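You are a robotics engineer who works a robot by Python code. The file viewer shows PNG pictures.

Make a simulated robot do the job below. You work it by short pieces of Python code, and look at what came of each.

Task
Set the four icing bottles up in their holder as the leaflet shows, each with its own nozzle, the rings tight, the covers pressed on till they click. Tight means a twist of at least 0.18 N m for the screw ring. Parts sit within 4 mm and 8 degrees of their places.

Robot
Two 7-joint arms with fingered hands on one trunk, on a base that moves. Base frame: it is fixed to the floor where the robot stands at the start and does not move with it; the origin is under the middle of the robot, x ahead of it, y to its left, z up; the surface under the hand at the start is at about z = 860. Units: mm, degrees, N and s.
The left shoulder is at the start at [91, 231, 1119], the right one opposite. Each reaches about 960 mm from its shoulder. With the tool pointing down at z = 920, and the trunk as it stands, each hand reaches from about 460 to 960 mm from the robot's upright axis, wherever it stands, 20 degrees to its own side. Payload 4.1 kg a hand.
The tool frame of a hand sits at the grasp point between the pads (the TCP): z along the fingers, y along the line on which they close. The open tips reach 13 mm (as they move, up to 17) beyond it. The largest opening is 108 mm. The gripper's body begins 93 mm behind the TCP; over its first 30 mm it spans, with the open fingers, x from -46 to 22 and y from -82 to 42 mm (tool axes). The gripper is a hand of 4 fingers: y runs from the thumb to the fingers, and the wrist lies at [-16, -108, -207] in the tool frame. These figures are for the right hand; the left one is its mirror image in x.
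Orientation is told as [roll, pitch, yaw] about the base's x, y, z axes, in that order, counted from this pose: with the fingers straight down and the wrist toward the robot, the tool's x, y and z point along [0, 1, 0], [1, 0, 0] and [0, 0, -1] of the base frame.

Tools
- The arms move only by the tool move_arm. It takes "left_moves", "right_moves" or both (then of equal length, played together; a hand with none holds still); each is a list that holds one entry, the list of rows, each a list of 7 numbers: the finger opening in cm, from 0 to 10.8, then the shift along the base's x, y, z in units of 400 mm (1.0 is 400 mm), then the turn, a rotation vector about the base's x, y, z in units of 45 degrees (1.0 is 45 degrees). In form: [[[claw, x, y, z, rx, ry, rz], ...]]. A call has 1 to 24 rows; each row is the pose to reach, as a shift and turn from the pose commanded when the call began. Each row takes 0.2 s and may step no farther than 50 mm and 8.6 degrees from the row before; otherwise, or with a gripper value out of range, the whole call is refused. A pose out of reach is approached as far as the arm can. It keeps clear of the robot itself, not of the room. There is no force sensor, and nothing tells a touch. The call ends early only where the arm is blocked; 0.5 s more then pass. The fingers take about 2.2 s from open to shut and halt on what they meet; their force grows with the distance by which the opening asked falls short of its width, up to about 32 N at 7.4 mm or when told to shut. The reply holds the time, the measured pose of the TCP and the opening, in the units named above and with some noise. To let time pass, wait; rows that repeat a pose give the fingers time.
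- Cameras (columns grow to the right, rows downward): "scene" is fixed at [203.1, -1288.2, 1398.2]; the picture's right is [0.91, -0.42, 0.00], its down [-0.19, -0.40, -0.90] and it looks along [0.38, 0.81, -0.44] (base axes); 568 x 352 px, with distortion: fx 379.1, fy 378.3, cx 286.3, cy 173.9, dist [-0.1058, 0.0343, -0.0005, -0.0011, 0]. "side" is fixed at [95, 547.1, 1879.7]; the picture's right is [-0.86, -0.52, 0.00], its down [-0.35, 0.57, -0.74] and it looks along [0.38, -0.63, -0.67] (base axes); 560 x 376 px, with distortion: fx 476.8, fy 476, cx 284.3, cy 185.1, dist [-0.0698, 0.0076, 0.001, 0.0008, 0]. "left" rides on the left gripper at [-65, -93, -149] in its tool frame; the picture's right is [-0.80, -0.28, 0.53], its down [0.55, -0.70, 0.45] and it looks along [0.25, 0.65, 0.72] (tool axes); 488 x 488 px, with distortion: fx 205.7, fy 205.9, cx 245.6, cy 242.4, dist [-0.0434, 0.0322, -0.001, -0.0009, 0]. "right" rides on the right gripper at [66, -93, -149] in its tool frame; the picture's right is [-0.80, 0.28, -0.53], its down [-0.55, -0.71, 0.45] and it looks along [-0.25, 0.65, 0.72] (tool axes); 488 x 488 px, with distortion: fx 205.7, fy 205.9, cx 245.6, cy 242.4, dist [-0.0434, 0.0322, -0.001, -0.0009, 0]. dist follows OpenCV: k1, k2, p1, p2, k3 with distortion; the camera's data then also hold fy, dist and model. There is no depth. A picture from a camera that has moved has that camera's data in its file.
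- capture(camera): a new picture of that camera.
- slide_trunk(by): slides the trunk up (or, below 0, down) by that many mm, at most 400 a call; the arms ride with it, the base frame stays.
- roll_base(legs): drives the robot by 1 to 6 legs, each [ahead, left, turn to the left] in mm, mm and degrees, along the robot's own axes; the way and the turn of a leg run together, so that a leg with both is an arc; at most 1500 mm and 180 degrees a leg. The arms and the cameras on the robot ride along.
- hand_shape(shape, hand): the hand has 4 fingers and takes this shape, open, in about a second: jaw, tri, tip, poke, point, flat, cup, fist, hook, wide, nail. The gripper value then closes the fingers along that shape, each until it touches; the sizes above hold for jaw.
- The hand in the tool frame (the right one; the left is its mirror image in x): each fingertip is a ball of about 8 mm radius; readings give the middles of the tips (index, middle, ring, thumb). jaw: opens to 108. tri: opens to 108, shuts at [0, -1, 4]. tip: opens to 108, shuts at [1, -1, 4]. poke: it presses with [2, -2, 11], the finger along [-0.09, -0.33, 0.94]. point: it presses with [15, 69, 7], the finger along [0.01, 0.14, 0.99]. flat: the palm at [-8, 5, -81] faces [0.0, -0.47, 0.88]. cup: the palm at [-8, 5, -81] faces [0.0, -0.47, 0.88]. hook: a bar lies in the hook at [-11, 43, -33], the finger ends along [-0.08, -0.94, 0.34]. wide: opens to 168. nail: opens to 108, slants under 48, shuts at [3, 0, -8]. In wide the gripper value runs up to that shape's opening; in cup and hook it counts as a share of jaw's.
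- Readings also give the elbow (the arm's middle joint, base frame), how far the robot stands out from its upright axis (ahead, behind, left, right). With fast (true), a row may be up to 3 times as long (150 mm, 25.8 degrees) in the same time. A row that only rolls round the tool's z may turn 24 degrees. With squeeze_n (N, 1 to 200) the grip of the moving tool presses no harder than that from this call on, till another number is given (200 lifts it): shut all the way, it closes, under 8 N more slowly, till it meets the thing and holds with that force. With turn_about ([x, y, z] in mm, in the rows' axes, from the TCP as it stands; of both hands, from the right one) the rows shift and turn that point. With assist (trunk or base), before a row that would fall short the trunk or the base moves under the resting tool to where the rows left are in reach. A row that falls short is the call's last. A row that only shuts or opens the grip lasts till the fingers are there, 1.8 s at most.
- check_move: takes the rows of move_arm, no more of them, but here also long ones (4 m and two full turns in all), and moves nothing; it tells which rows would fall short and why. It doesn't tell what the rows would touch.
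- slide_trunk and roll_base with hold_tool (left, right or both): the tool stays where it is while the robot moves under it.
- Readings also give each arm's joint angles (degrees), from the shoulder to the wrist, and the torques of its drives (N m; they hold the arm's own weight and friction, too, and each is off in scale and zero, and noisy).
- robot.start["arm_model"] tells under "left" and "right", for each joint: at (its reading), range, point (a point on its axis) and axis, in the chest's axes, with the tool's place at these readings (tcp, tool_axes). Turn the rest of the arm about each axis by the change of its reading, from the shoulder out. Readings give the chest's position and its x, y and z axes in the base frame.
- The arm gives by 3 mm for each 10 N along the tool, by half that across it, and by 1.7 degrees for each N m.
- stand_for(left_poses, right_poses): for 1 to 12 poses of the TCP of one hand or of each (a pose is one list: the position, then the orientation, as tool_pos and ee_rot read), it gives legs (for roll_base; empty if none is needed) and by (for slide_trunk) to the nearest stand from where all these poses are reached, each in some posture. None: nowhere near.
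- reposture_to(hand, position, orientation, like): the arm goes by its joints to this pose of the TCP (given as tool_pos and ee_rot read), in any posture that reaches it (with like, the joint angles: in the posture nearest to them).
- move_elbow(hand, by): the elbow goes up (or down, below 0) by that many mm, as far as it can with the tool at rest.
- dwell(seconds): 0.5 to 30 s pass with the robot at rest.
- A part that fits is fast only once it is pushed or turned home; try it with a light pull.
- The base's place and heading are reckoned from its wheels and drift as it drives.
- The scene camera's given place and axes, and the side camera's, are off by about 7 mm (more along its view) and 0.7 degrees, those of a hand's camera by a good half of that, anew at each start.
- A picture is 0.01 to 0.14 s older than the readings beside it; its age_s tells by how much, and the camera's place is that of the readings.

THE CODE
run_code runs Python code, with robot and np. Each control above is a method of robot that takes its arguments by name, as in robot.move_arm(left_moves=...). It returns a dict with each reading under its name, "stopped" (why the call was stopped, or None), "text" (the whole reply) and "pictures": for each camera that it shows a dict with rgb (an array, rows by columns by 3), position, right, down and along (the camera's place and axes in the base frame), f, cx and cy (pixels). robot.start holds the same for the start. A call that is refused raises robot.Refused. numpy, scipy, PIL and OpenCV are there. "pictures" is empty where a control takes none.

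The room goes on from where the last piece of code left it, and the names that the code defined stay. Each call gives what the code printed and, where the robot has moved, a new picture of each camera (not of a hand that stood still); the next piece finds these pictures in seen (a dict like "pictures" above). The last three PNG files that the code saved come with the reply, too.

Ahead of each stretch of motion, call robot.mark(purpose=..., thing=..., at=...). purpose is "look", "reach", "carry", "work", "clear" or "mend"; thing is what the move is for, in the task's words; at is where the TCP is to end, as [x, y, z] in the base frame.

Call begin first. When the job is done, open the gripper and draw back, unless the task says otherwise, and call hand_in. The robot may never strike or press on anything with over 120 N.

Request:
begin()

```text
The code runs in /workdir/runs/start0.
time: 0.0
left_tool_pos: [675.3, 8.9, 1198.4]
left_ee_rot: [0.2, 0.1, 0.1]
left_opening: 107.5
left_shape: jaw
left_fingertips: [[-8.8, 61.0, 3.9], [9.5, 60.7, 4.4], [27.9, 62.5, 0.3], [7.5, -60.8, 1.8]]
left_joint angles: [102.9, 37.8, -55.5, 92.6, 72.2, -102.0, 72.2]
left_joint torques: [25.0, 7.53, 8.52, -1.94, -1.3, 0.22, 0.04]
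left_elbow: [445.8, 308.5, 1244.8]
right_tool_pos: [422.1, -371.3, 1126.3]
right_ee_rot: [0.1, 0.0, -0.1]
right_opening: 107.5
right_shape: jaw
right_fingertips: [[8.8, 61.2, 4.5], [-9.8, 62.1, 3.7], [-27.6, 62.1, 0.1], [-6.4, -61.4, 1.5]]
right_joint angles: [10.2, 103.2, 28.8, 117.6, -80.6, 86.2, -144.0]
right_joint torques: [8.19, 14.81, 8.08, -4.05, 0.47, -0.48, -0.01]
right_elbow: [105.8, -608.9, 1202.1]
trunk travel left (down, up): [-600.0, 340.0]
robot x, y, heading: [2.5, 3.5, 0.0]
stands out: [756.0, 289.0, 377.0, 687.0]
chest position: [4.9, -1.7, 1092.9]
chest axes: [[1.0, 0.0, -0.0035], [0.0, 1.0, 0.0017], [0.0035, -0.0017, 1.0]]
at 0 s; pictures: scene, right, left, side
```

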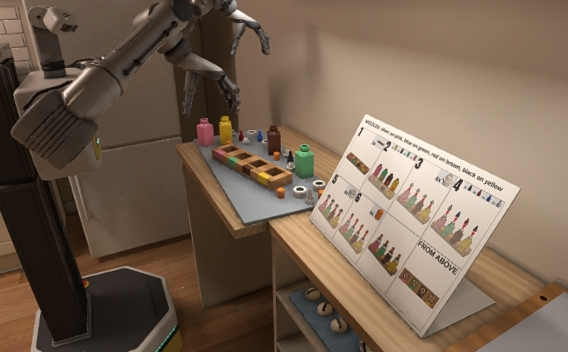

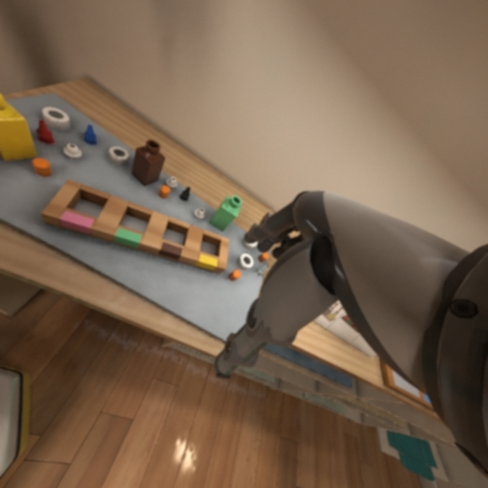

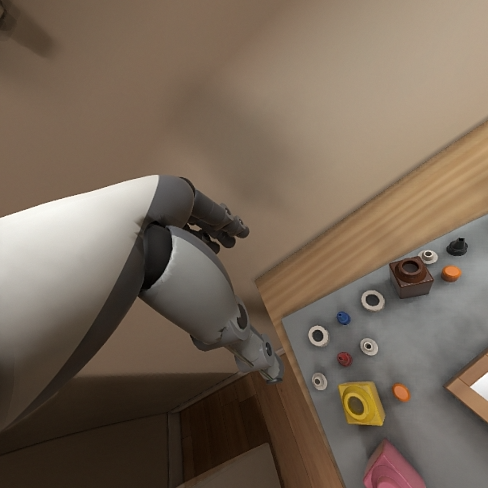

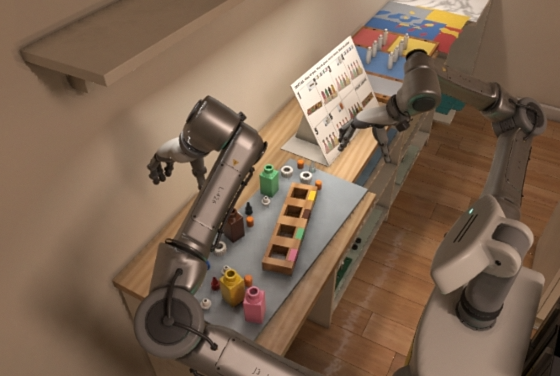

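```python
import cv2, os
from PIL import Image
print(robot.start.keys())
P=robot.start['pictures']
for k,v in P.items():
    print(k,{a:(b if a!='rgb' else b.shape) for a,b in v.items()})
def crop(pic,x0,y0,x1,y1,s,name):
    im=pic['rgb'] if isinstance(pic,dict) else pic
    c=cv2.resize(np.ascontiguousarray(im[y0:y1,x0:x1]),None,fx=s,fy=s,interpolation=cv2.INTER_CUBIC)
    Image.fromarray(c).save(name)
crop(P['scene'],300,100,530,345,5,'a.png')
crop(P['scene'],180,100,340,230,7,'b.png')
crop(P['side'],180,140,380,340,6,'c.png')
print(robot.start['arm_model'])
print(os.getcwd())
```

```text
dict_keys(['stopped', 'text', 'time', 'left_tool_pos', 'left_ee_rot', 'left_opening', 'left_shape', 'left_fingertips', 'left_joint angles', 'left_joint torques', 'left_elbow', 'right_tool_pos', 'right_ee_rot', 'right_opening', 'right_shape', 'right_fingertips', 'right_joint angles', 'right_joint torques', 'right_elbow', 'trunk travel left (down, up)', 'robot x, y, heading', 'stands out', 'chest position', 'chest axes', 'pictures', 'arm_model'])
scene {'position': array([  203.1, -1288.2,  1398.2]), 'right': array([ 0.9056, -0.4242,  0.    ]), 'down': array([-0.1874, -0.4001, -0.8971]), 'along': array([ 0.3805,  0.8124, -0.4418]), 'f': 379.1, 'cx': 286.3, 'cy': 173.9, 'fy': 378.3, 'dist': array([-0.1058,  0.0343, -0.0005, -0.0011,  0.    ]), 'model': 'radial', 'age_s': 0.068, 'rgb': (352, 568, 3)}
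right {'position': array([ 330.1, -305.9, 1276. ]), 'right': array([ 0.2841, -0.799 ,  0.5301]), 'down': array([-0.7073, -0.5479, -0.4467]), 'along': array([ 0.6474, -0.2481, -0.7207]), 'f': 205.7, 'cx': 245.6, 'cy': 242.4, 'fy': 205.9, 'dist': array([-0.0434,  0.0322, -0.001 , -0.0009,  0.    ]), 'model': 'radial', 'age_s': 0.038, 'rgb': (488, 488, 3)}
left {'position': array([ 581.5,  -55.3, 1347.3]), 'right': array([-0.2822, -0.7975, -0.5333]), 'down': array([-0.7073,  0.5485, -0.446 ]), 'along': array([ 0.6481,  0.2514, -0.7188]), 'f': 205.7, 'cx': 245.6, 'cy': 242.4, 'fy': 205.9, 'dist': array([-0.0434,  0.0322, -0.001 , -0.0009,  0.    ]), 'model': 'radial', 'age_s': 0.021, 'rgb': (488, 488, 3)}
side {'position': array([  95. ,  547.1, 1879.7]), 'right': array([-0.8554, -0.5179,  0.    ]), 'down': array([-0.3477,  0.5743, -0.7412]), 'along': array([ 0.3839, -0.634 , -0.6713]), 'f': 476.8, 'cx': 284.3, 'cy': 185.1, 'fy': 476.0, 'dist': array([-0.0698,  0.0076,  0.001 ,  0.0008,  0.    ]), 'model': 'radial', 'age_s': 0.122, 'rgb': (376, 560, 3)}
{'left': {'at': [102.89, 37.8, -55.52, 92.63, 72.16, -101.95, 72.17], 'range': [[-66.0, 170.0], [-23.0, 147.0], [-147.0, 147.0], [2.0, 144.0], [-164.0, 164.0], [-115.0, 115.0], [-172.0, 172.0]], 'point': [[66.2, 167.5, 0.3], [87.3, 233.3, 25.6], [192.0, 264.9, 60.8], [441.1, 309.6, 154.3], [482.1, 218.7, 201.3], [556.8, 29.9, 317.2], [590.2, 29.8, 273.5]], 'axis': [[0.001, -0.9558, -0.2939], [-0.2264, -0.2865, 0.931], [-0.9113, -0.2751, -0.3062], [0.3812, -0.2834, -0.88], [-0.1133, 0.9304, -0.3487], [-0.7565, -0.3083, -0.5767], [-0.6066, 0.0014, 0.795]], 'slides': [False, False, False, False, False, False, False], 'tcp': [666.3, 13.3, 110.9], 'tool_axes': [[-0.0009, 1.0, -0.0025], [1.0, 0.0009, 0.006], [0.006, -0.0025, -1.0]]},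 'right': {'at': [10.18, 103.18, 28.75, 117.58, -80.62, 86.2, -144.0], 'range': [[-66.0, 170.0], [-23.0, 147.0], [-147.0, 147.0], [2.0, 144.0], [-164.0, 164.0], [-115.0, 115.0], [-172.0, 172.0]], 'point': [[66.2, -163.8, 0.8], [70.0, -237.3, 1.3], [71.4, -349.1, 27.8], [98.9, -605.0, 108.9], [182.7, -567.9, 170.3], [305.4, -383.4, 244.7], [338.8, -383.5, 200.9]], 'axis': [[-0.001, -0.9548, 0.2971], [-0.9837, -0.0525, -0.1722], [0.0116, -0.9729, 0.2308], [-0.6307, 0.172, 0.7567], [0.6824, 0.5872, 0.4353], [-0.4673, 0.8084, -0.3578], [0.606, -0.0017, -0.7954]], 'slides': [False, False, False, False, False, False, False], 'tcp': [414.7, -367.6, 38.3], 'tool_axes': [[0.0002, 1.0, -0.002], [1.0, -0.0002, 0.0053], [0.0053, -0.002, -1.0]]}}
/workdir/runs/start0
at 0 s; pictures: a.png, b.png, c.png
```

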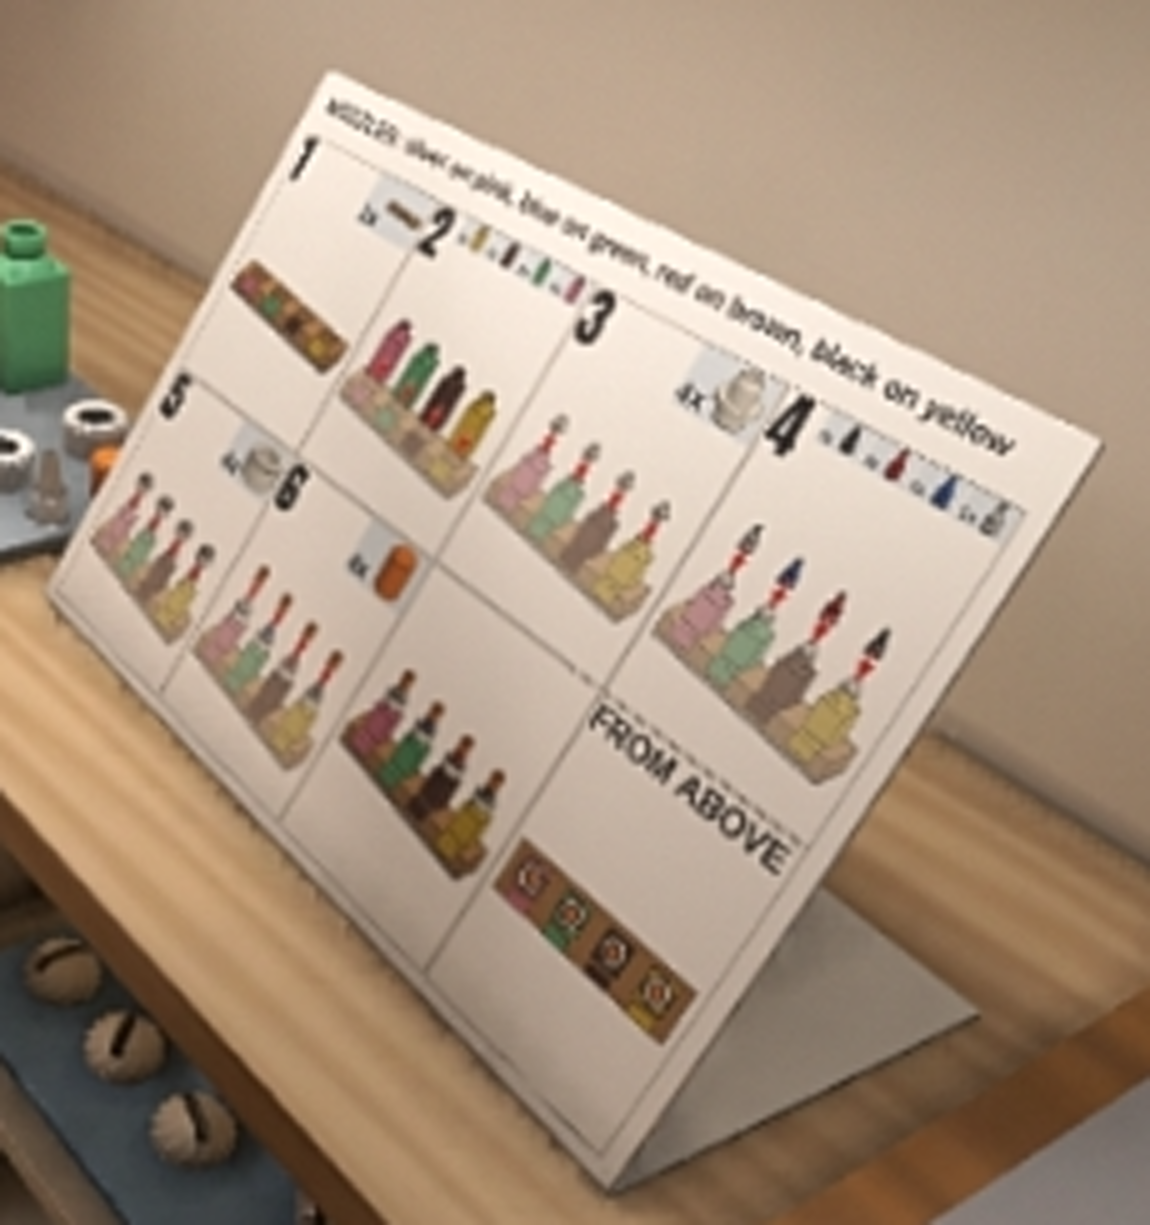

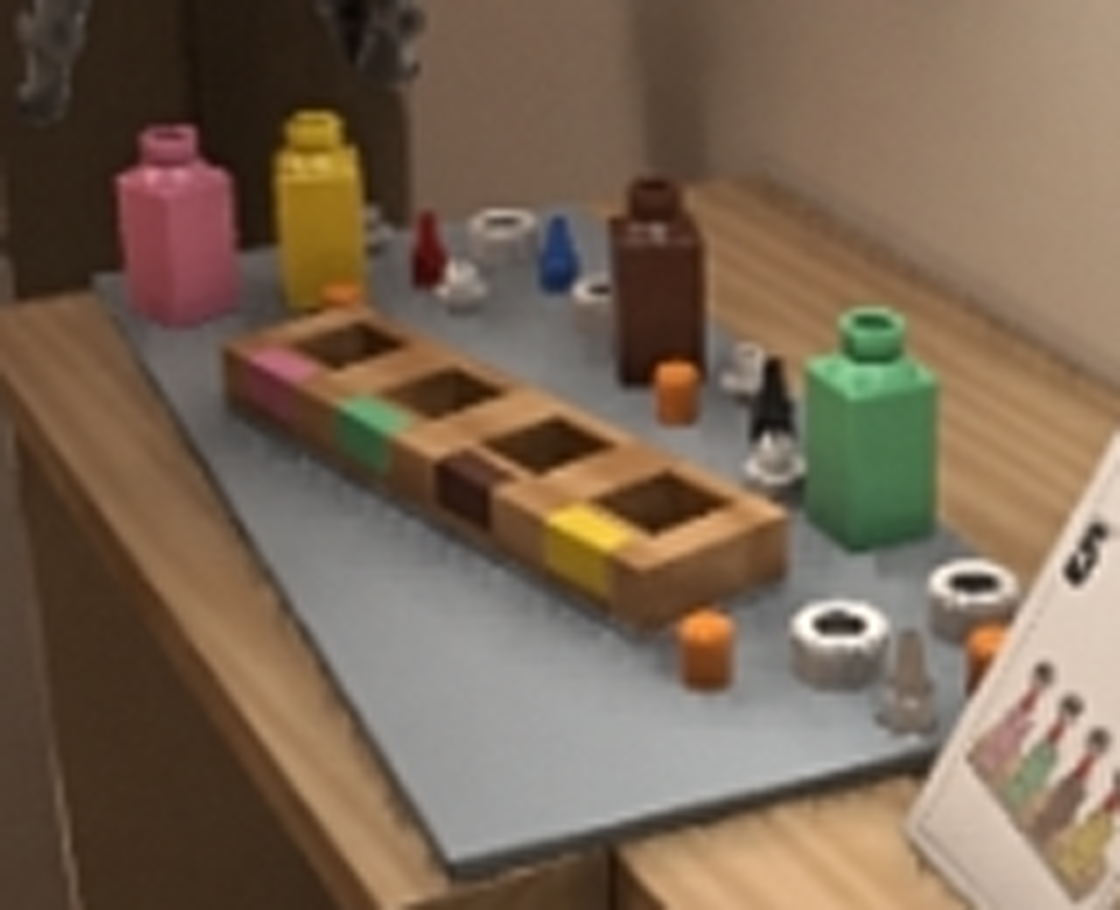

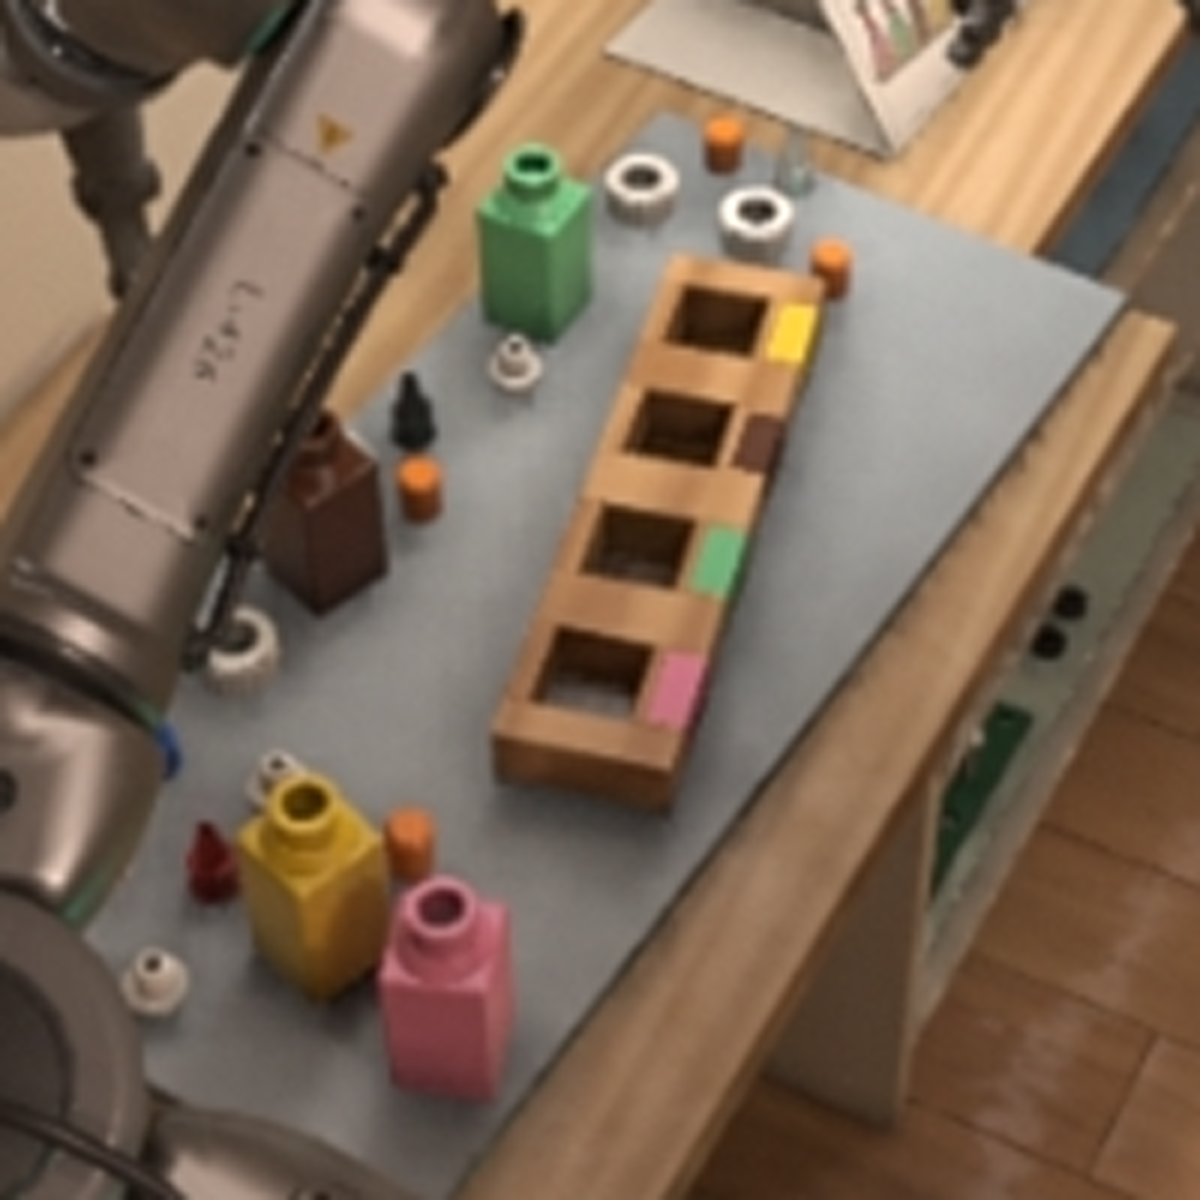

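```python
def cap(cam,n=6):
    ims=[];pp=[]
    for i in range(n):
        r=robot.capture(camera=cam)
        p=r['pictures'][cam]
        ims.append(p['rgb'].astype(np.float32));pp.append(p)
    q=dict(p); q['rgb']=np.clip(np.mean(ims,0)+.5,0,255).astype(np.uint8); q['f32']=np.mean(ims,0)
    for k in ['position','right','down','along']:
        q[k]=np.mean([x[k] for x in pp],0)
    q['r']=r
    return q
S0={c:cap(c,10) for c in ['scene','side','left','right']}
print(S0['left']['r']['text'])
crop(S0['left'],280,210,488,488,5,'a.png')
crop(S0['right'],0,70,300,320,5,'b.png')
crop(S0['scene'],340,110,530,260,8,'c.png')
```

```text
taken
at 0 s; pictures: a.png, b.png, c.png
```

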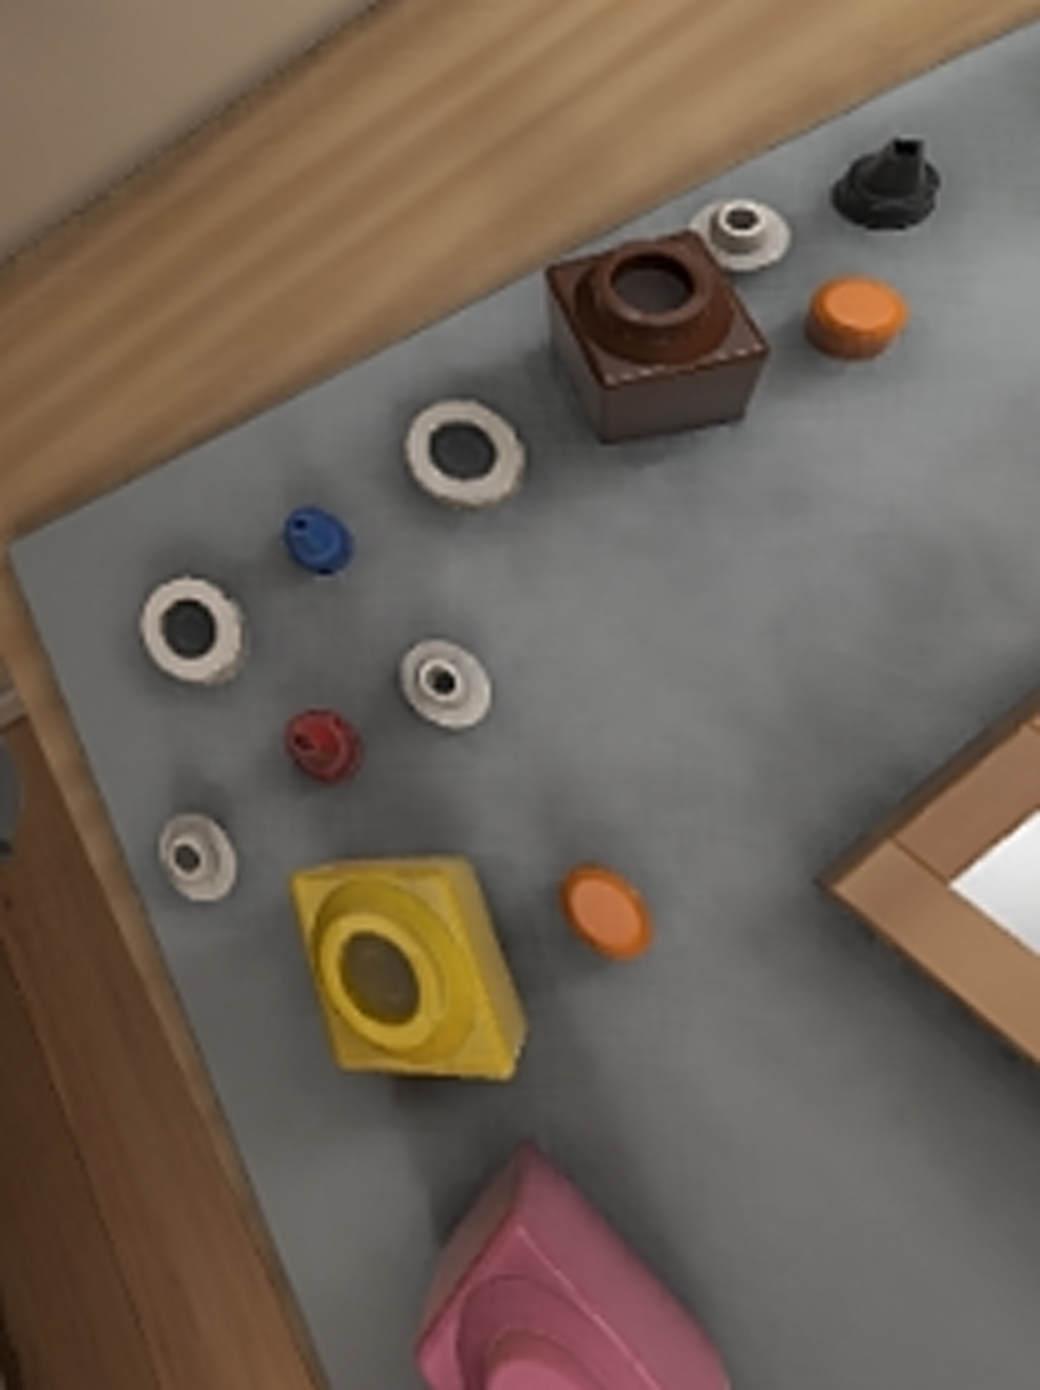

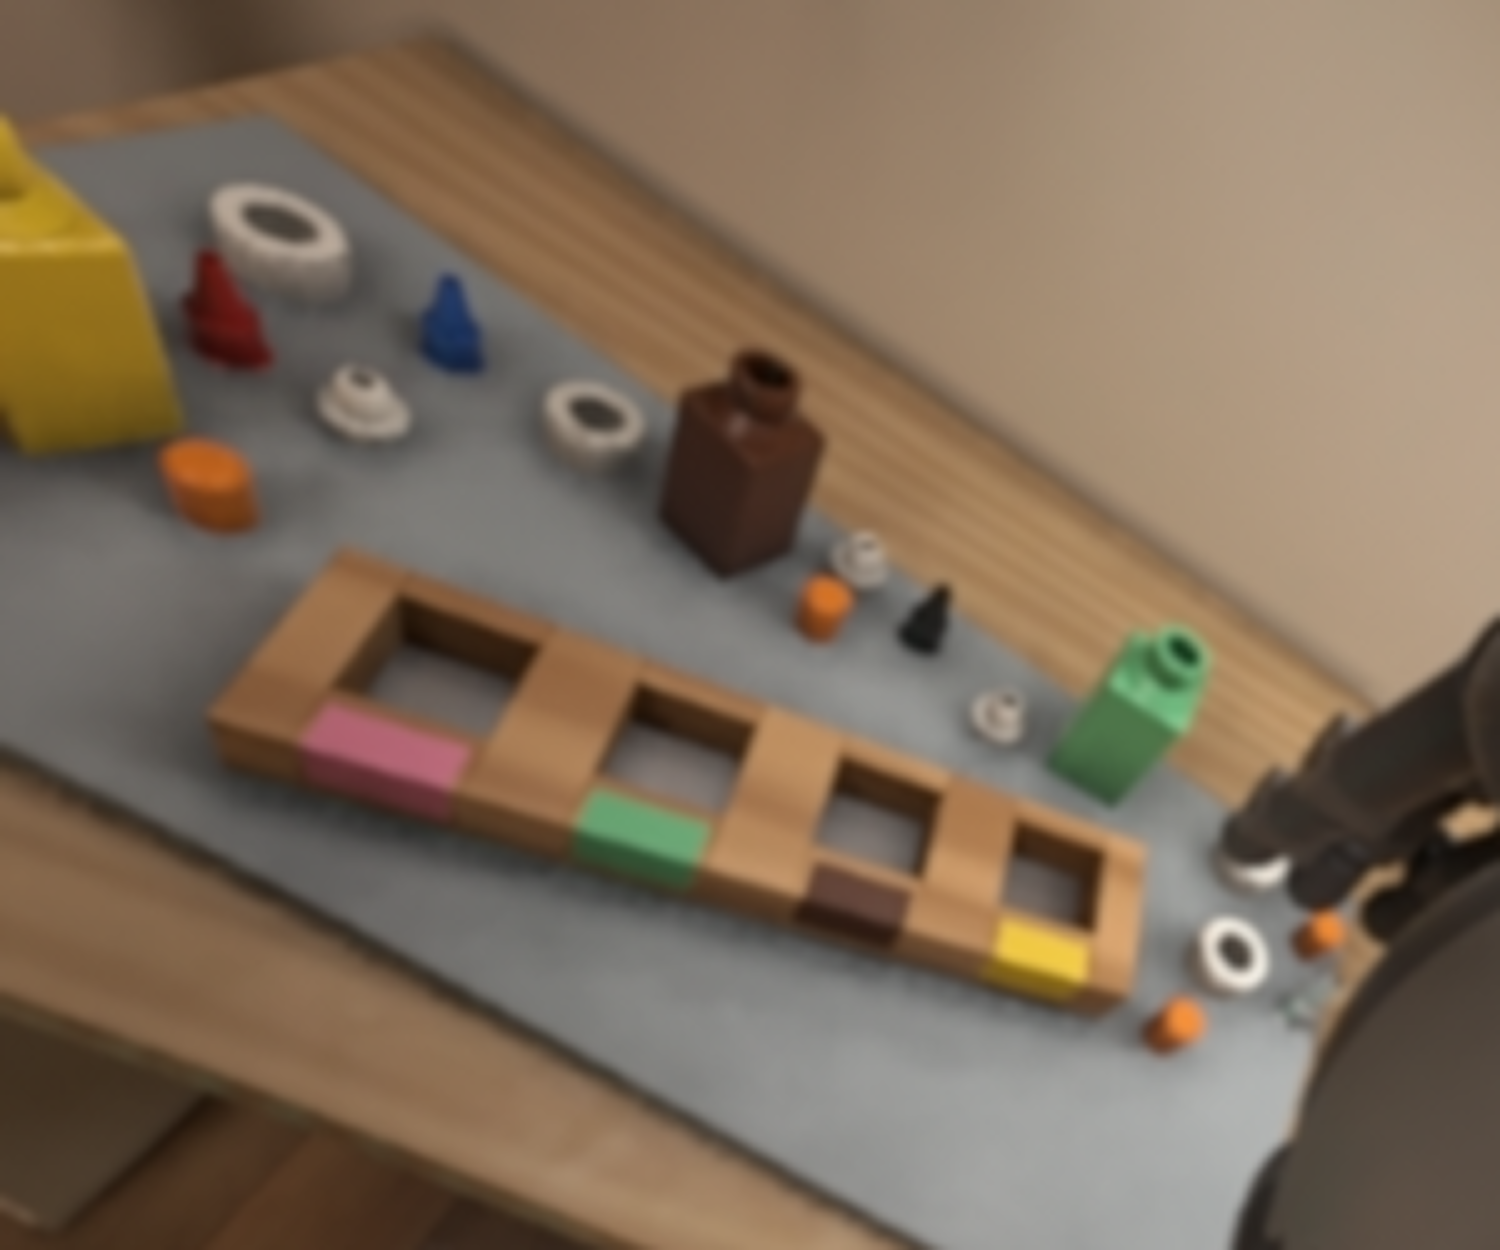

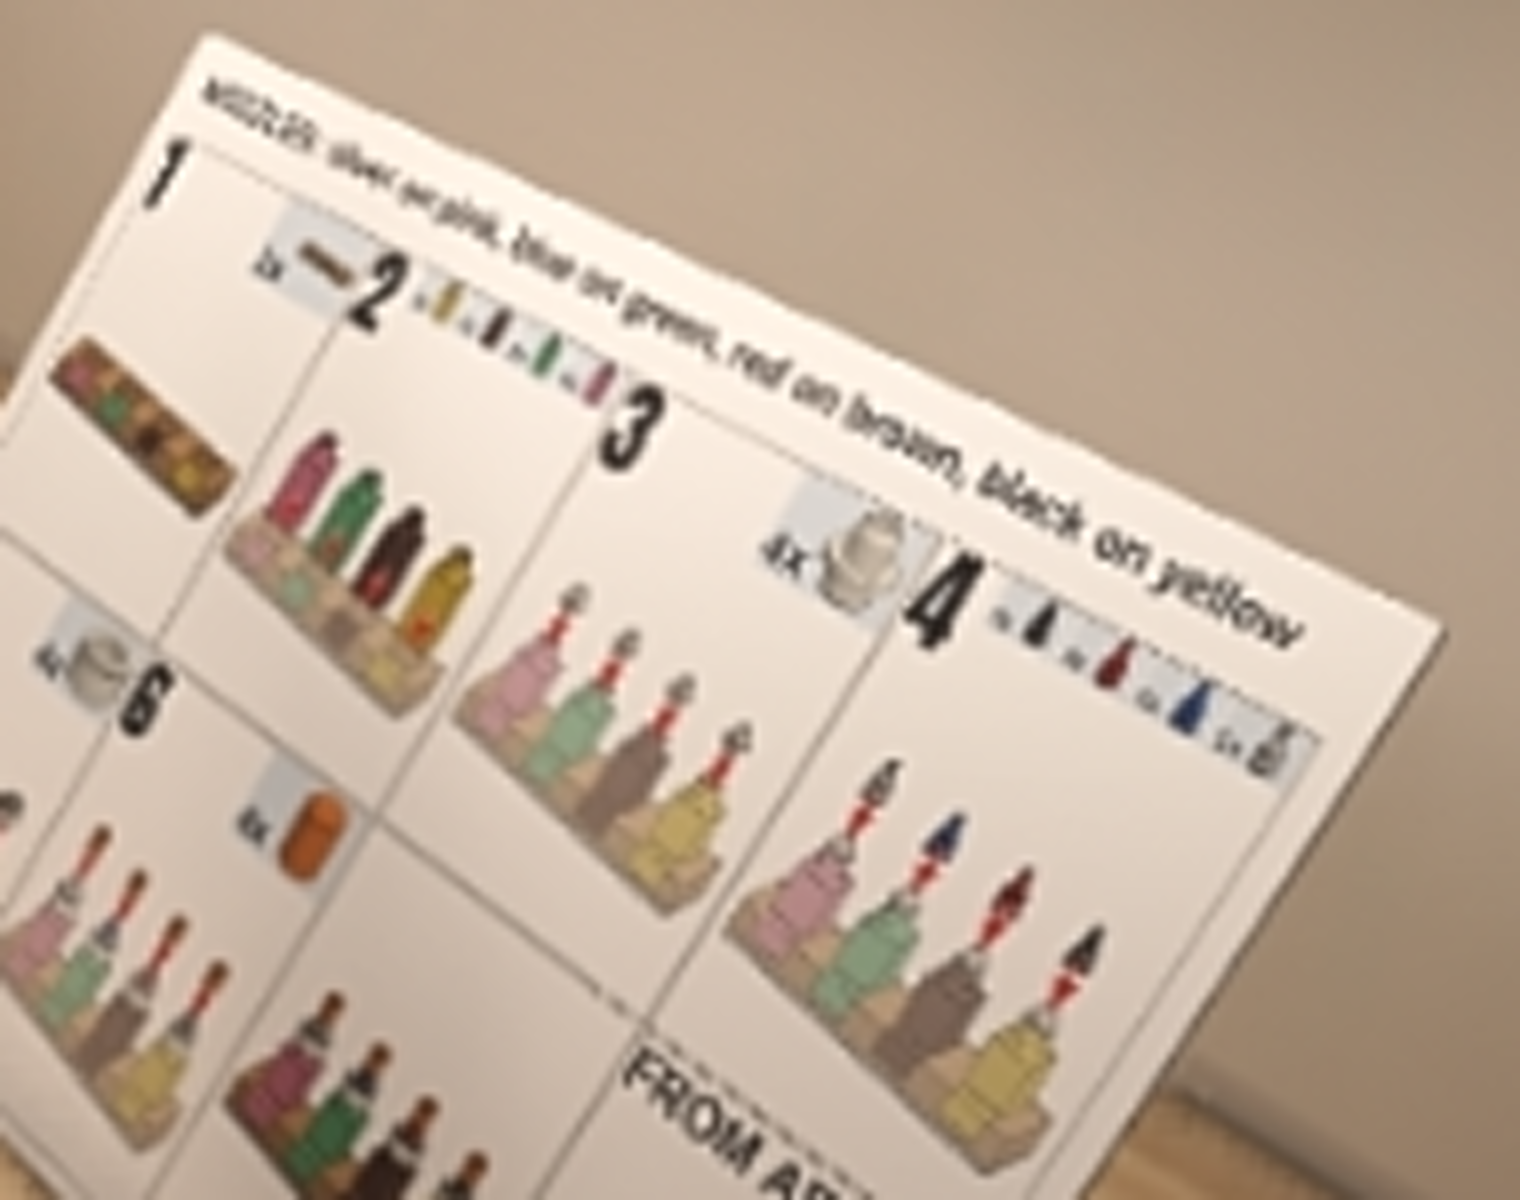

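```python
from scipy.spatial.transform import Rotation as Rot
from scipy.optimize import least_squares
np.set_printoptions(precision=2,suppress=True,linewidth=160)
def camR(p):
    R=np.array([p['right'],p['down'],p['along']],float)
    u,s,vt=np.linalg.svd(R); return u@vt
def proj(p,X):
    X=np.asarray(X,float); sh=X.shape[:-1]
    c=(X.reshape(-1,3)-p['position'])@camR(p).T
    x=c[:,0]/c[:,2];y=c[:,1]/c[:,2]
    k1,k2,p1,p2,k3=p['dist']; r2=x*x+y*y
    d=1+k1*r2+k2*r2*r2+k3*r2**3
    xd=x*d+2*p1*x*y+p2*(r2+2*x*x); yd=y*d+p1*(r2+2*y*y)+2*p2*x*y
    return np.stack([p['f']*xd+p['cx'],p['fy']*yd+p['cy']],-1).reshape(sh+(2,))
def ray(p,uv):
    uv=np.asarray(uv,float); sh=uv.shape[:-1]; uv=uv.reshape(-1,2)
    xd=(uv[:,0]-p['cx'])/p['f'];yd=(uv[:,1]-p['cy'])/p['fy']
    x=xd.copy();y=yd.copy();k1,k2,p1,p2,k3=p['dist']
    for i in range(30):
        r2=x*x+y*y;d=1+k1*r2+k2*r2*r2+k3*r2**3
        x=(xd-2*p1*x*y-p2*(r2+2*x*x))/d; y=(yd-p1*(r2+2*y*y)-2*p2*x*y)/d
    v=np.stack([x,y,np.ones_like(x)],-1)@camR(p)
    return (v/np.linalg.norm(v,axis=-1,keepdims=True)).reshape(sh+(3,))
def onz(p,uv,z):
    v=ray(p,uv); t=(z-p['position'][2])/v[...,2]
    return p['position']+v*t[...,None]
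def uc(x,y,x0,y0,s): return np.array([(x+.5)/s-.5+x0,(y+.5)/s-.5+y0])
def adj(p,d):
    q=dict(p); R=camR(p)@Rot.from_rotvec(np.radians(d[3:6])).as_matrix().T
    q['position']=p['position']+d[:3]; q['right'],q['down'],q['along']=R
    return q
L=dict(nblack=(905,147),ins3=(741,218),brown=(651,284),cov2=(860,309),ringB=(463,451),nblue=(301,524),ringA=(189,629),ins2=(442,681),nred=(301,741),ins1=(186,858),yellow=(380,976),cov1=(607,912),matFL=(10,545),hFL=(832,888),h1FL=(951,884))
Rr=dict(ringA=(278,224),nred=(208,256),nblue=(449,278),ins2=(362,378),ringB=(594,414),cov1=(205,461),brown=(767,374),ins3=(868,546),cov2=(827,594),nblack=(944,588),ins4=(1008,701),green=(1182,652),ringD=(1235,953),cov3=(1183,1019),cov4=(1325,930),hFL=(343,549),hNL=(209,714),hFR=(1146,846),hNR=(1128,993),h1FL=(401,596),h1FR=(541,643),h2FL=(638,684),h2FR=(756,723),h3FL=(845,753),h3FR=(941,788),h4FL=(1018,819),h4FR=(1103,851),matFL=(266,115))
Sc=dict(pink=(168,133),yellow=(314,118),brown=(654,186),green=(873,321),nred=(428,213),nblue=(558,216),ringA=(503,222),nblack=(773,359),cov2=(676,370),cov3=(706,622),ringD=(839,622),ringC=(973,581),nsilver=(909,632),hNL=(222,349),hNR=(633,570),hFR=(790,517),cov1=(341,291),matNR=(452,864),matNL=(95,278),h4FR=(731,506),h4FL=(672,471),h3FR=(617,443),h3FL=(562,415),h2FR=(510,391),h2FL=(460,366),h1FR=(407,344),h1FL=(362,322))
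Sd=dict(pink=(440,908),yellow=(306,800),green=(533,162),ins1=(153,962),nred=(207,824),cov1=(410,826),ins4=(516,346),nblack=(410,375),cov2=(420,472),ringC=(641,177),ringD=(757,209),cov4=(724,130),cov3=(832,254),hFL=(492,733),hNL=(675,768),hFR=(676,255),hNR=(826,279),matNR=(1124,296),matFR=(664,113),h1FL=(529,702),h1FR=(560,627),h2FL=(579,573),h2FR=(606,505),h3FL=(623,452),h3FR=(648,392),h4FL=(666,343),h4FR=(686,286),nsilver=(795,132))
OB={'left':{k:uc(*v,280,210,5) for k,v in L.items()},'right':{k:uc(*v,0,70,5) for k,v in Rr.items()},'scene':{k:uc(*v,180,100,7) for k,v in Sc.items()},'side':{k:uc(*v,180,140,6) for k,v in Sd.items()}}
cams=['left','right','scene','side']
names=sorted({k for c in cams for k in OB[c] if sum(k in OB[d] for d in cams)>=2})
def tri(rs):
    A=np.zeros((3,3));b=np.zeros(3)
    for o,v in rs:
        M=np.eye(3)-np.outer(v,v);A+=M;b+=M@o
    return np.linalg.solve(A,b)
X0=np.array([tri([(S0[c]['position'],ray(S0[c],OB[c][k])) for c in cams if k in OB[c]]) for k in names])
def res(v):
    r=[];X=v[24:].reshape(-1,3)
    for i,c in enumerate(cams):
        d=v[6*i:6*i+6];q=adj(S0[c],d);s=.55 if i<2 else 1
        r+=list(d[:3]/(4.5*s))+list(d[3:]/(.45*s))
        ks=[k for k in names if k in OB[c]]
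        r+=list(((proj(q,X[[names.index(k) for k in ks]])-np.array([OB[c][k] for k in ks]))/.35).ravel())
    return np.array(r)
so=least_squares(res,np.r_[np.zeros(24),X0.ravel()],loss='soft_l1')
print(so.x[:24].reshape(4,6),np.sqrt(np.mean(so.fun**2)))
PT=dict(zip(names,so.x[24:].reshape(-1,3)))
for k,x in zip(names,X0):print(k,PT[k],x)
CA={c:adj(S0[c],so.x[6*i:6*i+6]) for i,c in enumerate(cams)}
```

```text
[[ 2.11  2.76 -9.25  0.31 -0.01  0.06]
 [-6.44 -1.51  3.56 -0.12 -0.55 -0.28]
 [ 1.75  0.5   0.76 -0.06  0.27 -0.02]
 [ 0.71 -2.72  0.44  0.02  0.01  0.15]] 0.6681131911031084
brown [ 685.85 -151.37  970.38] [ 682.85 -154.66  973.64]
cov1 [557.02 -36.36 897.5 ] [555.33 -37.88 898.13]
cov2 [ 670.45 -209.37  897.42] [ 668.23 -210.87  899.76]
cov3 [ 577.37 -448.57  897.88] [ 576.65 -445.26  898.17]
cov4 [ 675.83 -508.56  894.78] [ 666.23 -496.94  904.11]
green [ 699.12 -356.6   971.55] [ 697.36 -353.85  971.86]
h1FL [ 544.85 -111.76  908.39] [ 543.1  -113.42  910.34]
h1FR [ 556.63 -153.8   910.78] [ 554.69 -152.33  911.65]
h2FL [ 566.87 -186.32  908.49] [ 566.49 -185.17  909.26]
h2FR [ 578.82 -228.03  910.49] [ 577.46 -226.22  911.19]
h3FL [ 590.7  -261.78  909.77] [ 589.29 -259.85  910.43]
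h3FR [ 601.45 -301.81  910.78] [ 599.79 -299.53  911.32]
h4FL [ 611.91 -336.84  909.48] [ 610.46 -334.32  910.01]
h4FR [ 623.04 -377.49  909.41] [ 621.58 -374.53  909.8 ]
hFL [549.27 -88.83 908.31] [547.2  -90.69 908.54]
hFR [ 640.79 -395.72  908.38] [ 639.35 -392.7   908.73]
hNL [ 473.69 -111.87  909.81] [ 473.12 -111.62  909.19]
hNR [ 563.49 -415.62  911.16] [ 562.16 -412.49  911.55]
ins1 [606.65  75.51 899.09] [606.04  74.49 895.12]
ins2 [623.84 -33.61 899.7 ] [620.78 -36.93 901.79]
ins3 [ 711.79 -207.25  897.5 ] [ 706.77 -209.57  903.27]
ins4 [ 677.55 -304.12  899.74] [ 672.62 -300.44  902.22]
matFL [742.6  101.29 871.26] [743.46 101.9  866.07]
matNR [ 443.99 -526.39  870.15] [ 442.96 -525.51  870.28]
nblack [ 703.61 -249.54  912.43] [ 700.9  -250.69  914.99]
nblue [684.36 -21.28 912.33] [681.75 -24.55 915.16]
nred [623.29  16.4  911.7 ] [621.72  15.27 912.34]
nsilver [ 634.72 -511.04  911.43] [ 633.26 -510.51  912.2 ]
pink [490.57  33.66 971.82] [489.42  35.41 972.7 ]
ringA [674.05  38.53 891.11] [671.66  35.48 893.69]
ringB [686.11 -84.53 892.13] [682.85 -87.69 894.27]
ringC [ 695.89 -454.42  893.13] [ 694.57 -453.88  894.24]
ringD [ 629.46 -463.51  893.65] [ 628.56 -460.07  893.72]
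yellow [564.27  18.53 972.38] [562.75  17.89 973.72]
at 0 s; pictures: none, as the robot has not moved
```

```python
import time
print(os.cpu_count())
def tiles(items,s,name,cols=4,half=16,gamma=1.0):
    ts=[]
    for p,X in items:
        u,v=proj(p,X); M=np.array([[1/s,0,u-half],[0,1/s,v-half]])
        t=cv2.warpAffine(p['rgb'],M,(2*half*s,2*half*s),flags=cv2.INTER_LANCZOS4|cv2.WARP_INVERSE_MAP)
        ts.append((255*(t/255.)**gamma).astype(np.uint8))
    while len(ts)%cols: ts.append(np.zeros_like(ts[0]))
    Image.fromarray(np.vstack([np.hstack(ts[i:i+cols]) for i in range(0,len(ts),cols)])).save(name)
dz=np.array([0,0,-15])
it=[(CA['scene'],PT[k]+dz) for k in ['nsilver','ringD','cov3','ins4']]+[(CA['side'],PT[k]+dz) for k in ['nblack','ins4','ringD','ins1']]+[(CA['left'],PT[k]+dz) for k in ['nblack','ins3','ins2','nred']]+[(CA['right'],PT[k]+dz) for k in ['nred','ins2','ringA','cov1']]
tiles(it,10,'a.png',gamma=.75)
crop(S0['scene'],0,0,568,352,2.5,'b.png')
crop(S0['side'],0,0,560,376,2.5,'c.png')
print(dir(robot))
```

```text
2
['Refused', '__class__', '__delattr__', '__dict__', '__dir__', '__doc__', '__eq__', '__firstlineno__', '__format__', '__ge__', '__getattr__', '__getattribute__', '__getstate__', '__gt__', '__hash__', '__init__', '__init_subclass__', '__le__', '__lt__', '__module__', '__ne__', '__new__', '__reduce__', '__reduce_ex__', '__repr__', '__setattr__', '__sizeof__', '__static_attributes__', '__str__', '__subclasshook__', '__weakref__', '_answer', '_n', 'start']
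at 0 s; pictures: a.png, b.png, c.png
```

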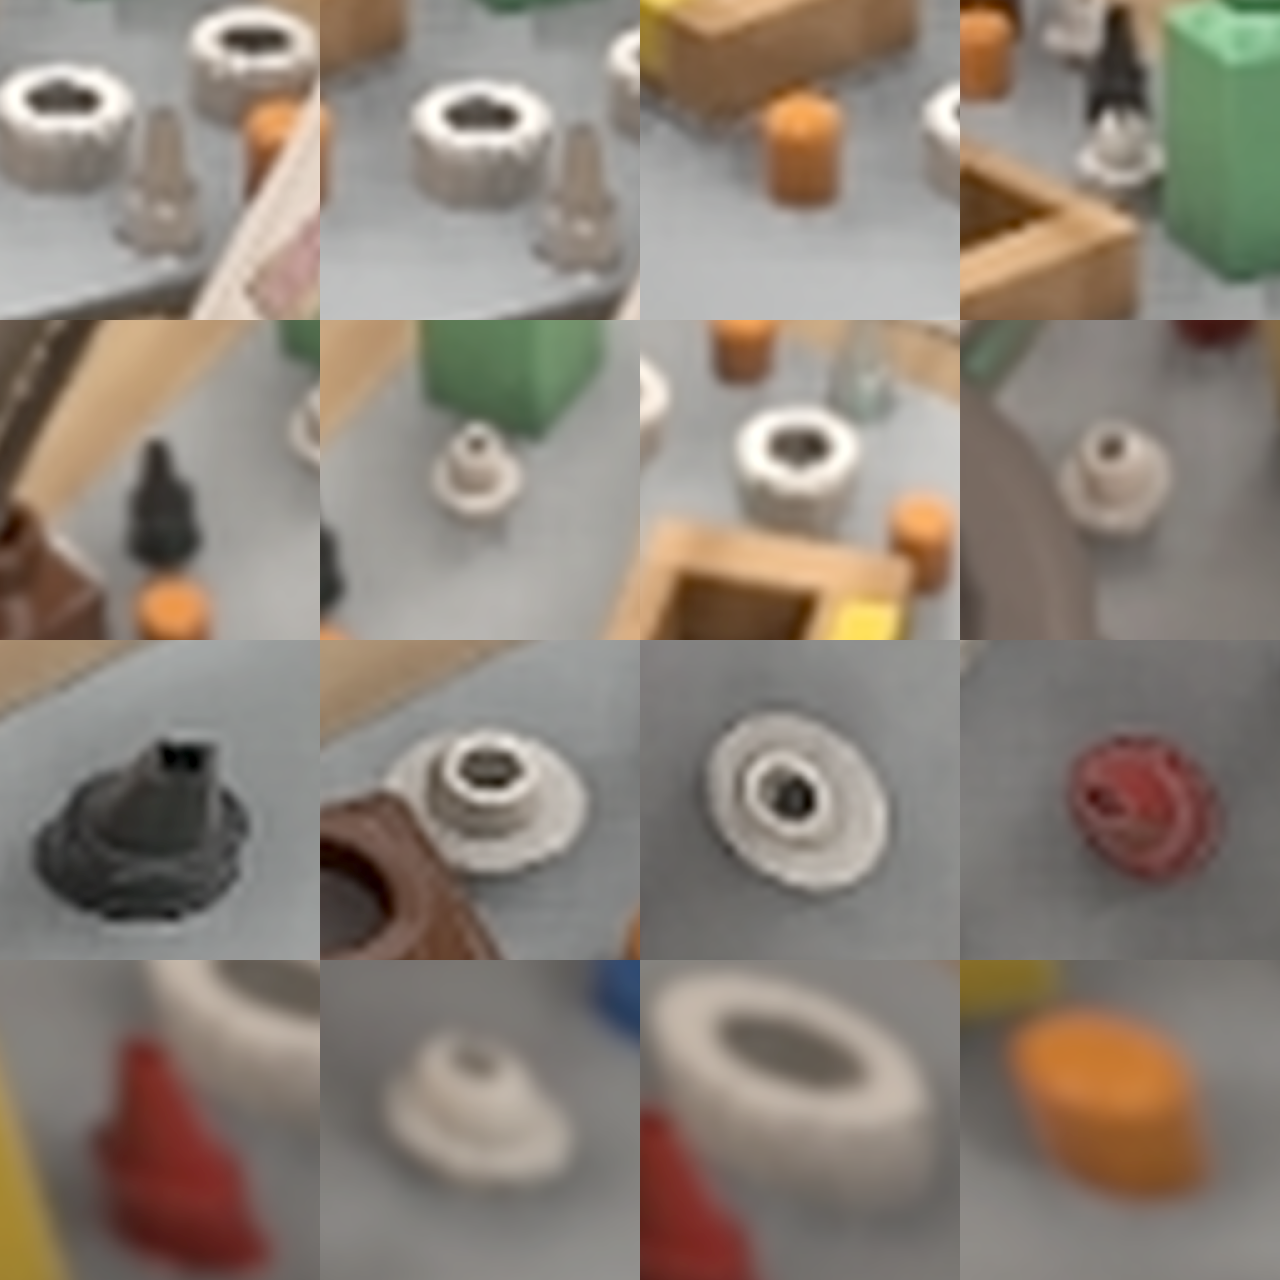

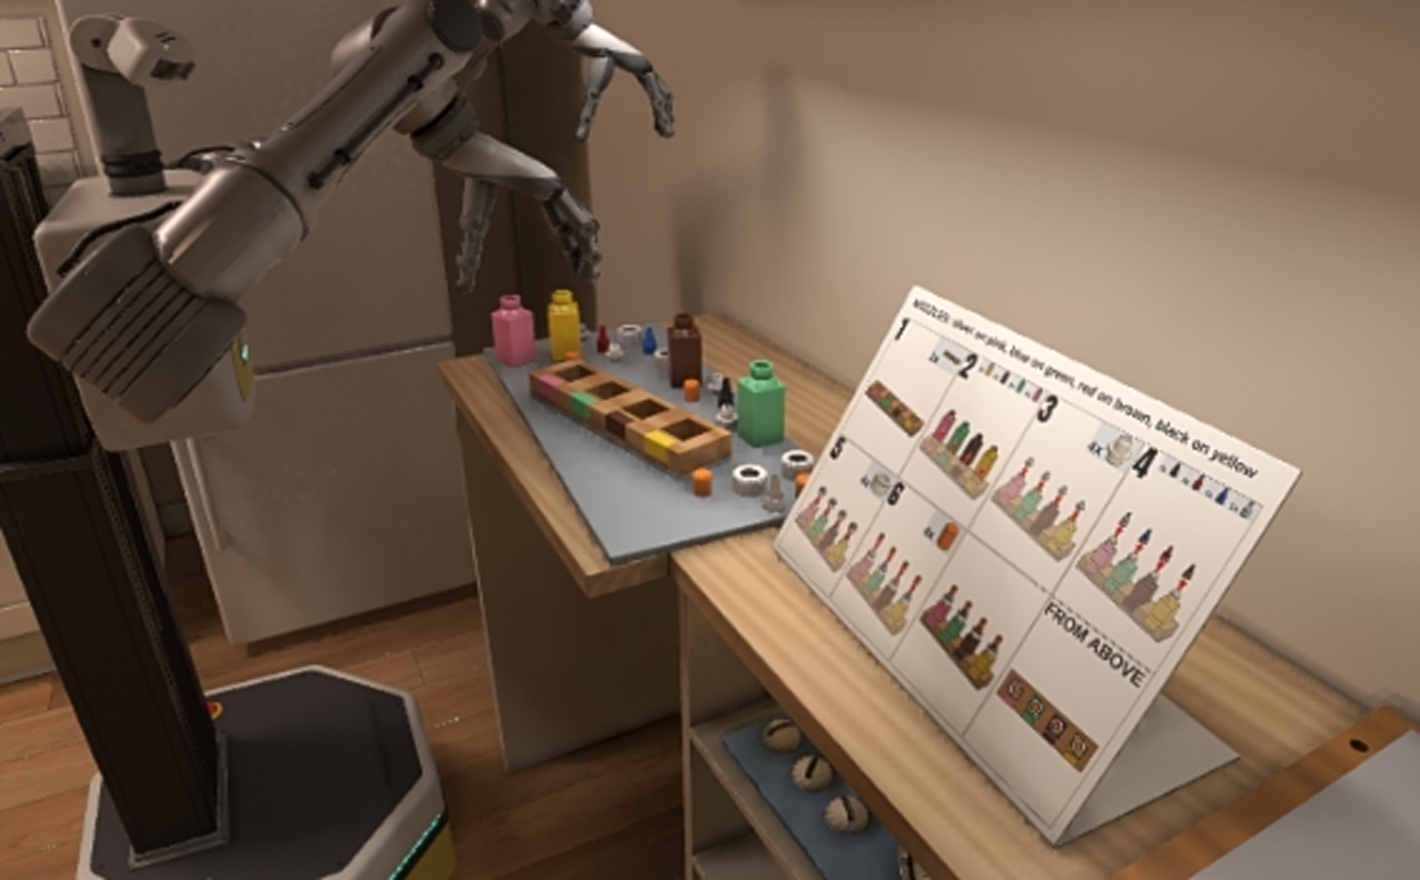

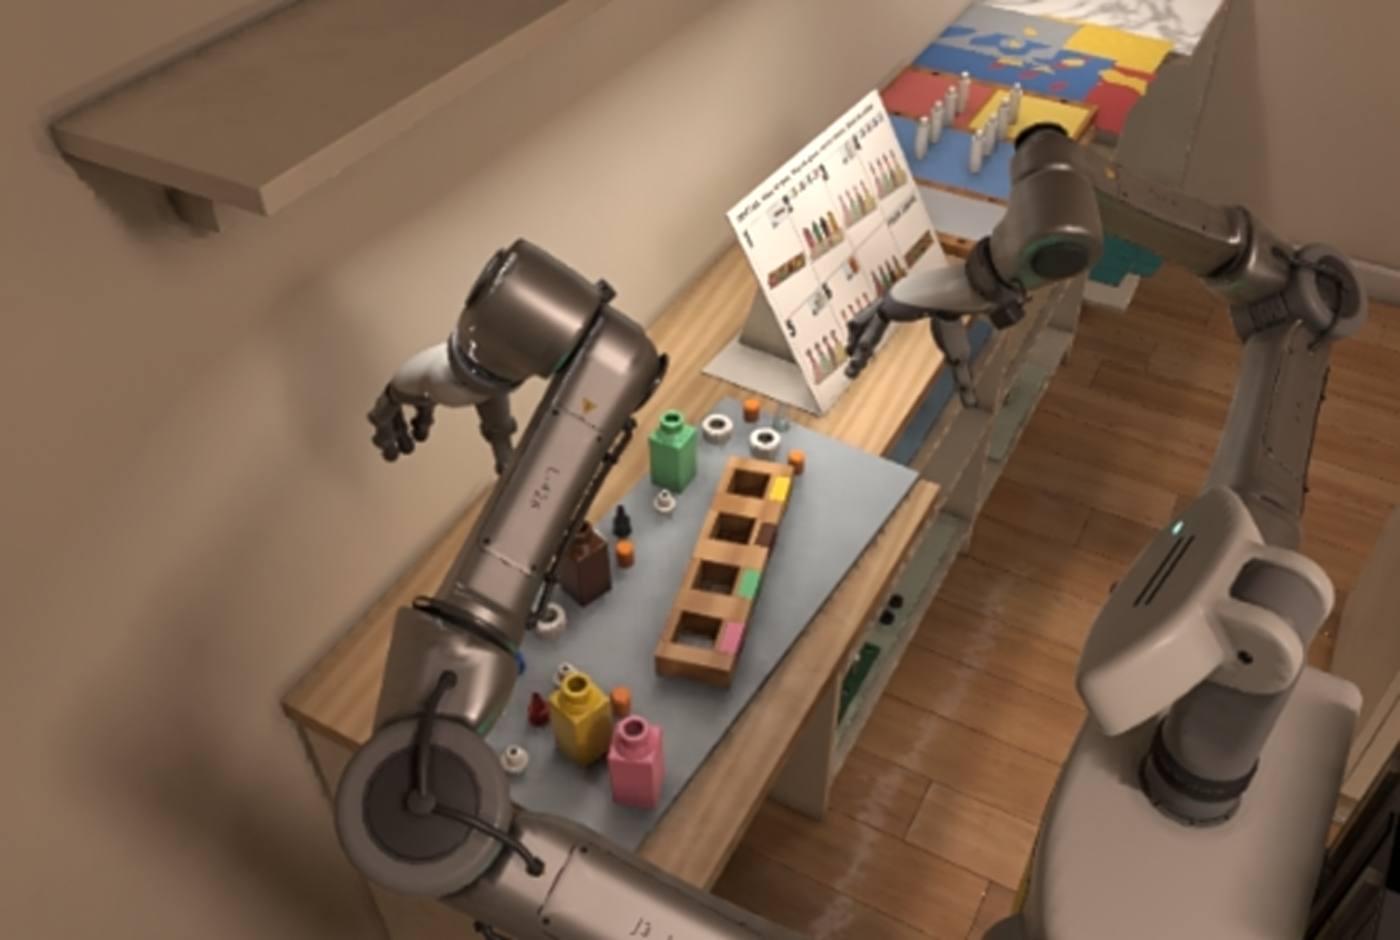

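```python
print(S0['left']['r'].keys())
a=[robot.capture(camera='left')['pictures']['left'] for i in range(8)]
for p in a: print(p['position'],p['along']*100,p['right']*100)
f=lambda x,y:uc(x,y,0,0,2.5)
def tr2(a,b): return tri([(CA['scene']['position'],ray(CA['scene'],f(*a))),(CA['side']['position'],ray(CA['side'],f(*b)))])
print('leaflet top left',tr2((916,286),(727,213)),'top right',tr2((1301,470),(876,90)),'bot left',tr2((775,548),(820,412)))
print('table corner',onz(CA['side'],f(283,703),862),onz(CA['scene'],f(715,313),862),onz(CA['scene'],f(438,360),862),onz(CA['scene'],f(583,577),862),onz(CA['scene'],f(1210,615),862))
v=ray(CA['side'],f(50,125));o=CA['side']['position'];S=o+v*(850-o[0])/v[0];print('shelf',S,onz(CA['side'],f(262,190),S[2]),onz(CA['side'],f(560,0),S[2]))
import inspect
for m in ['move_arm','mark','hand_shape','check_move']:
    try: print(getattr(robot,m).__doc__)
    except Exception as e: print(e)
```

```text
dict_keys(['stopped', 'text', 'taken', 'pictures'])
[ 581.5  -55.3 1347.3] [ 64.81  25.14 -71.88] [-28.22 -79.75 -53.33]
[ 581.5  -55.3 1347.3] [ 64.81  25.14 -71.88] [-28.22 -79.75 -53.33]
[ 581.5  -55.3 1347.3] [ 64.81  25.14 -71.88] [-28.22 -79.75 -53.33]
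[ 581.5  -55.3 1347.3] [ 64.81  25.14 -71.88] [-28.22 -79.75 -53.33]
[ 581.5  -55.3 1347.3] [ 64.81  25.14 -71.88] [-28.22 -79.75 -53.33]
[ 581.5  -55.3 1347.3] [ 64.81  25.14 -71.88] [-28.22 -79.75 -53.33]
[ 581.5  -55.3 1347.3] [ 64.81  25.14 -71.88] [-28.22 -79.75 -53.33]
[ 581.5  -55.3 1347.3] [ 64.81  25.14 -71.88] [-28.22 -79.75 -53.33]
leaflet top left [ 753.03 -572.18 1123.78] top right [ 748.03 -989.19 1124.74] bot left [ 605.63 -572.99  865.56]
table corner [869.77 139.84 862.  ] [862.75 126.46 862.  ] [386.79 115.17 862.  ] [ 410.77 -534.48  862.  ] [ 919.82 -852.45  862.  ]
shelf [ 850.    155.27 1529.27] [ 654.54  144.92 1529.27] [ 681.94 -188.87 1529.27]
None
None
None
None
at 0 s; pictures: none, as the robot has not moved
```

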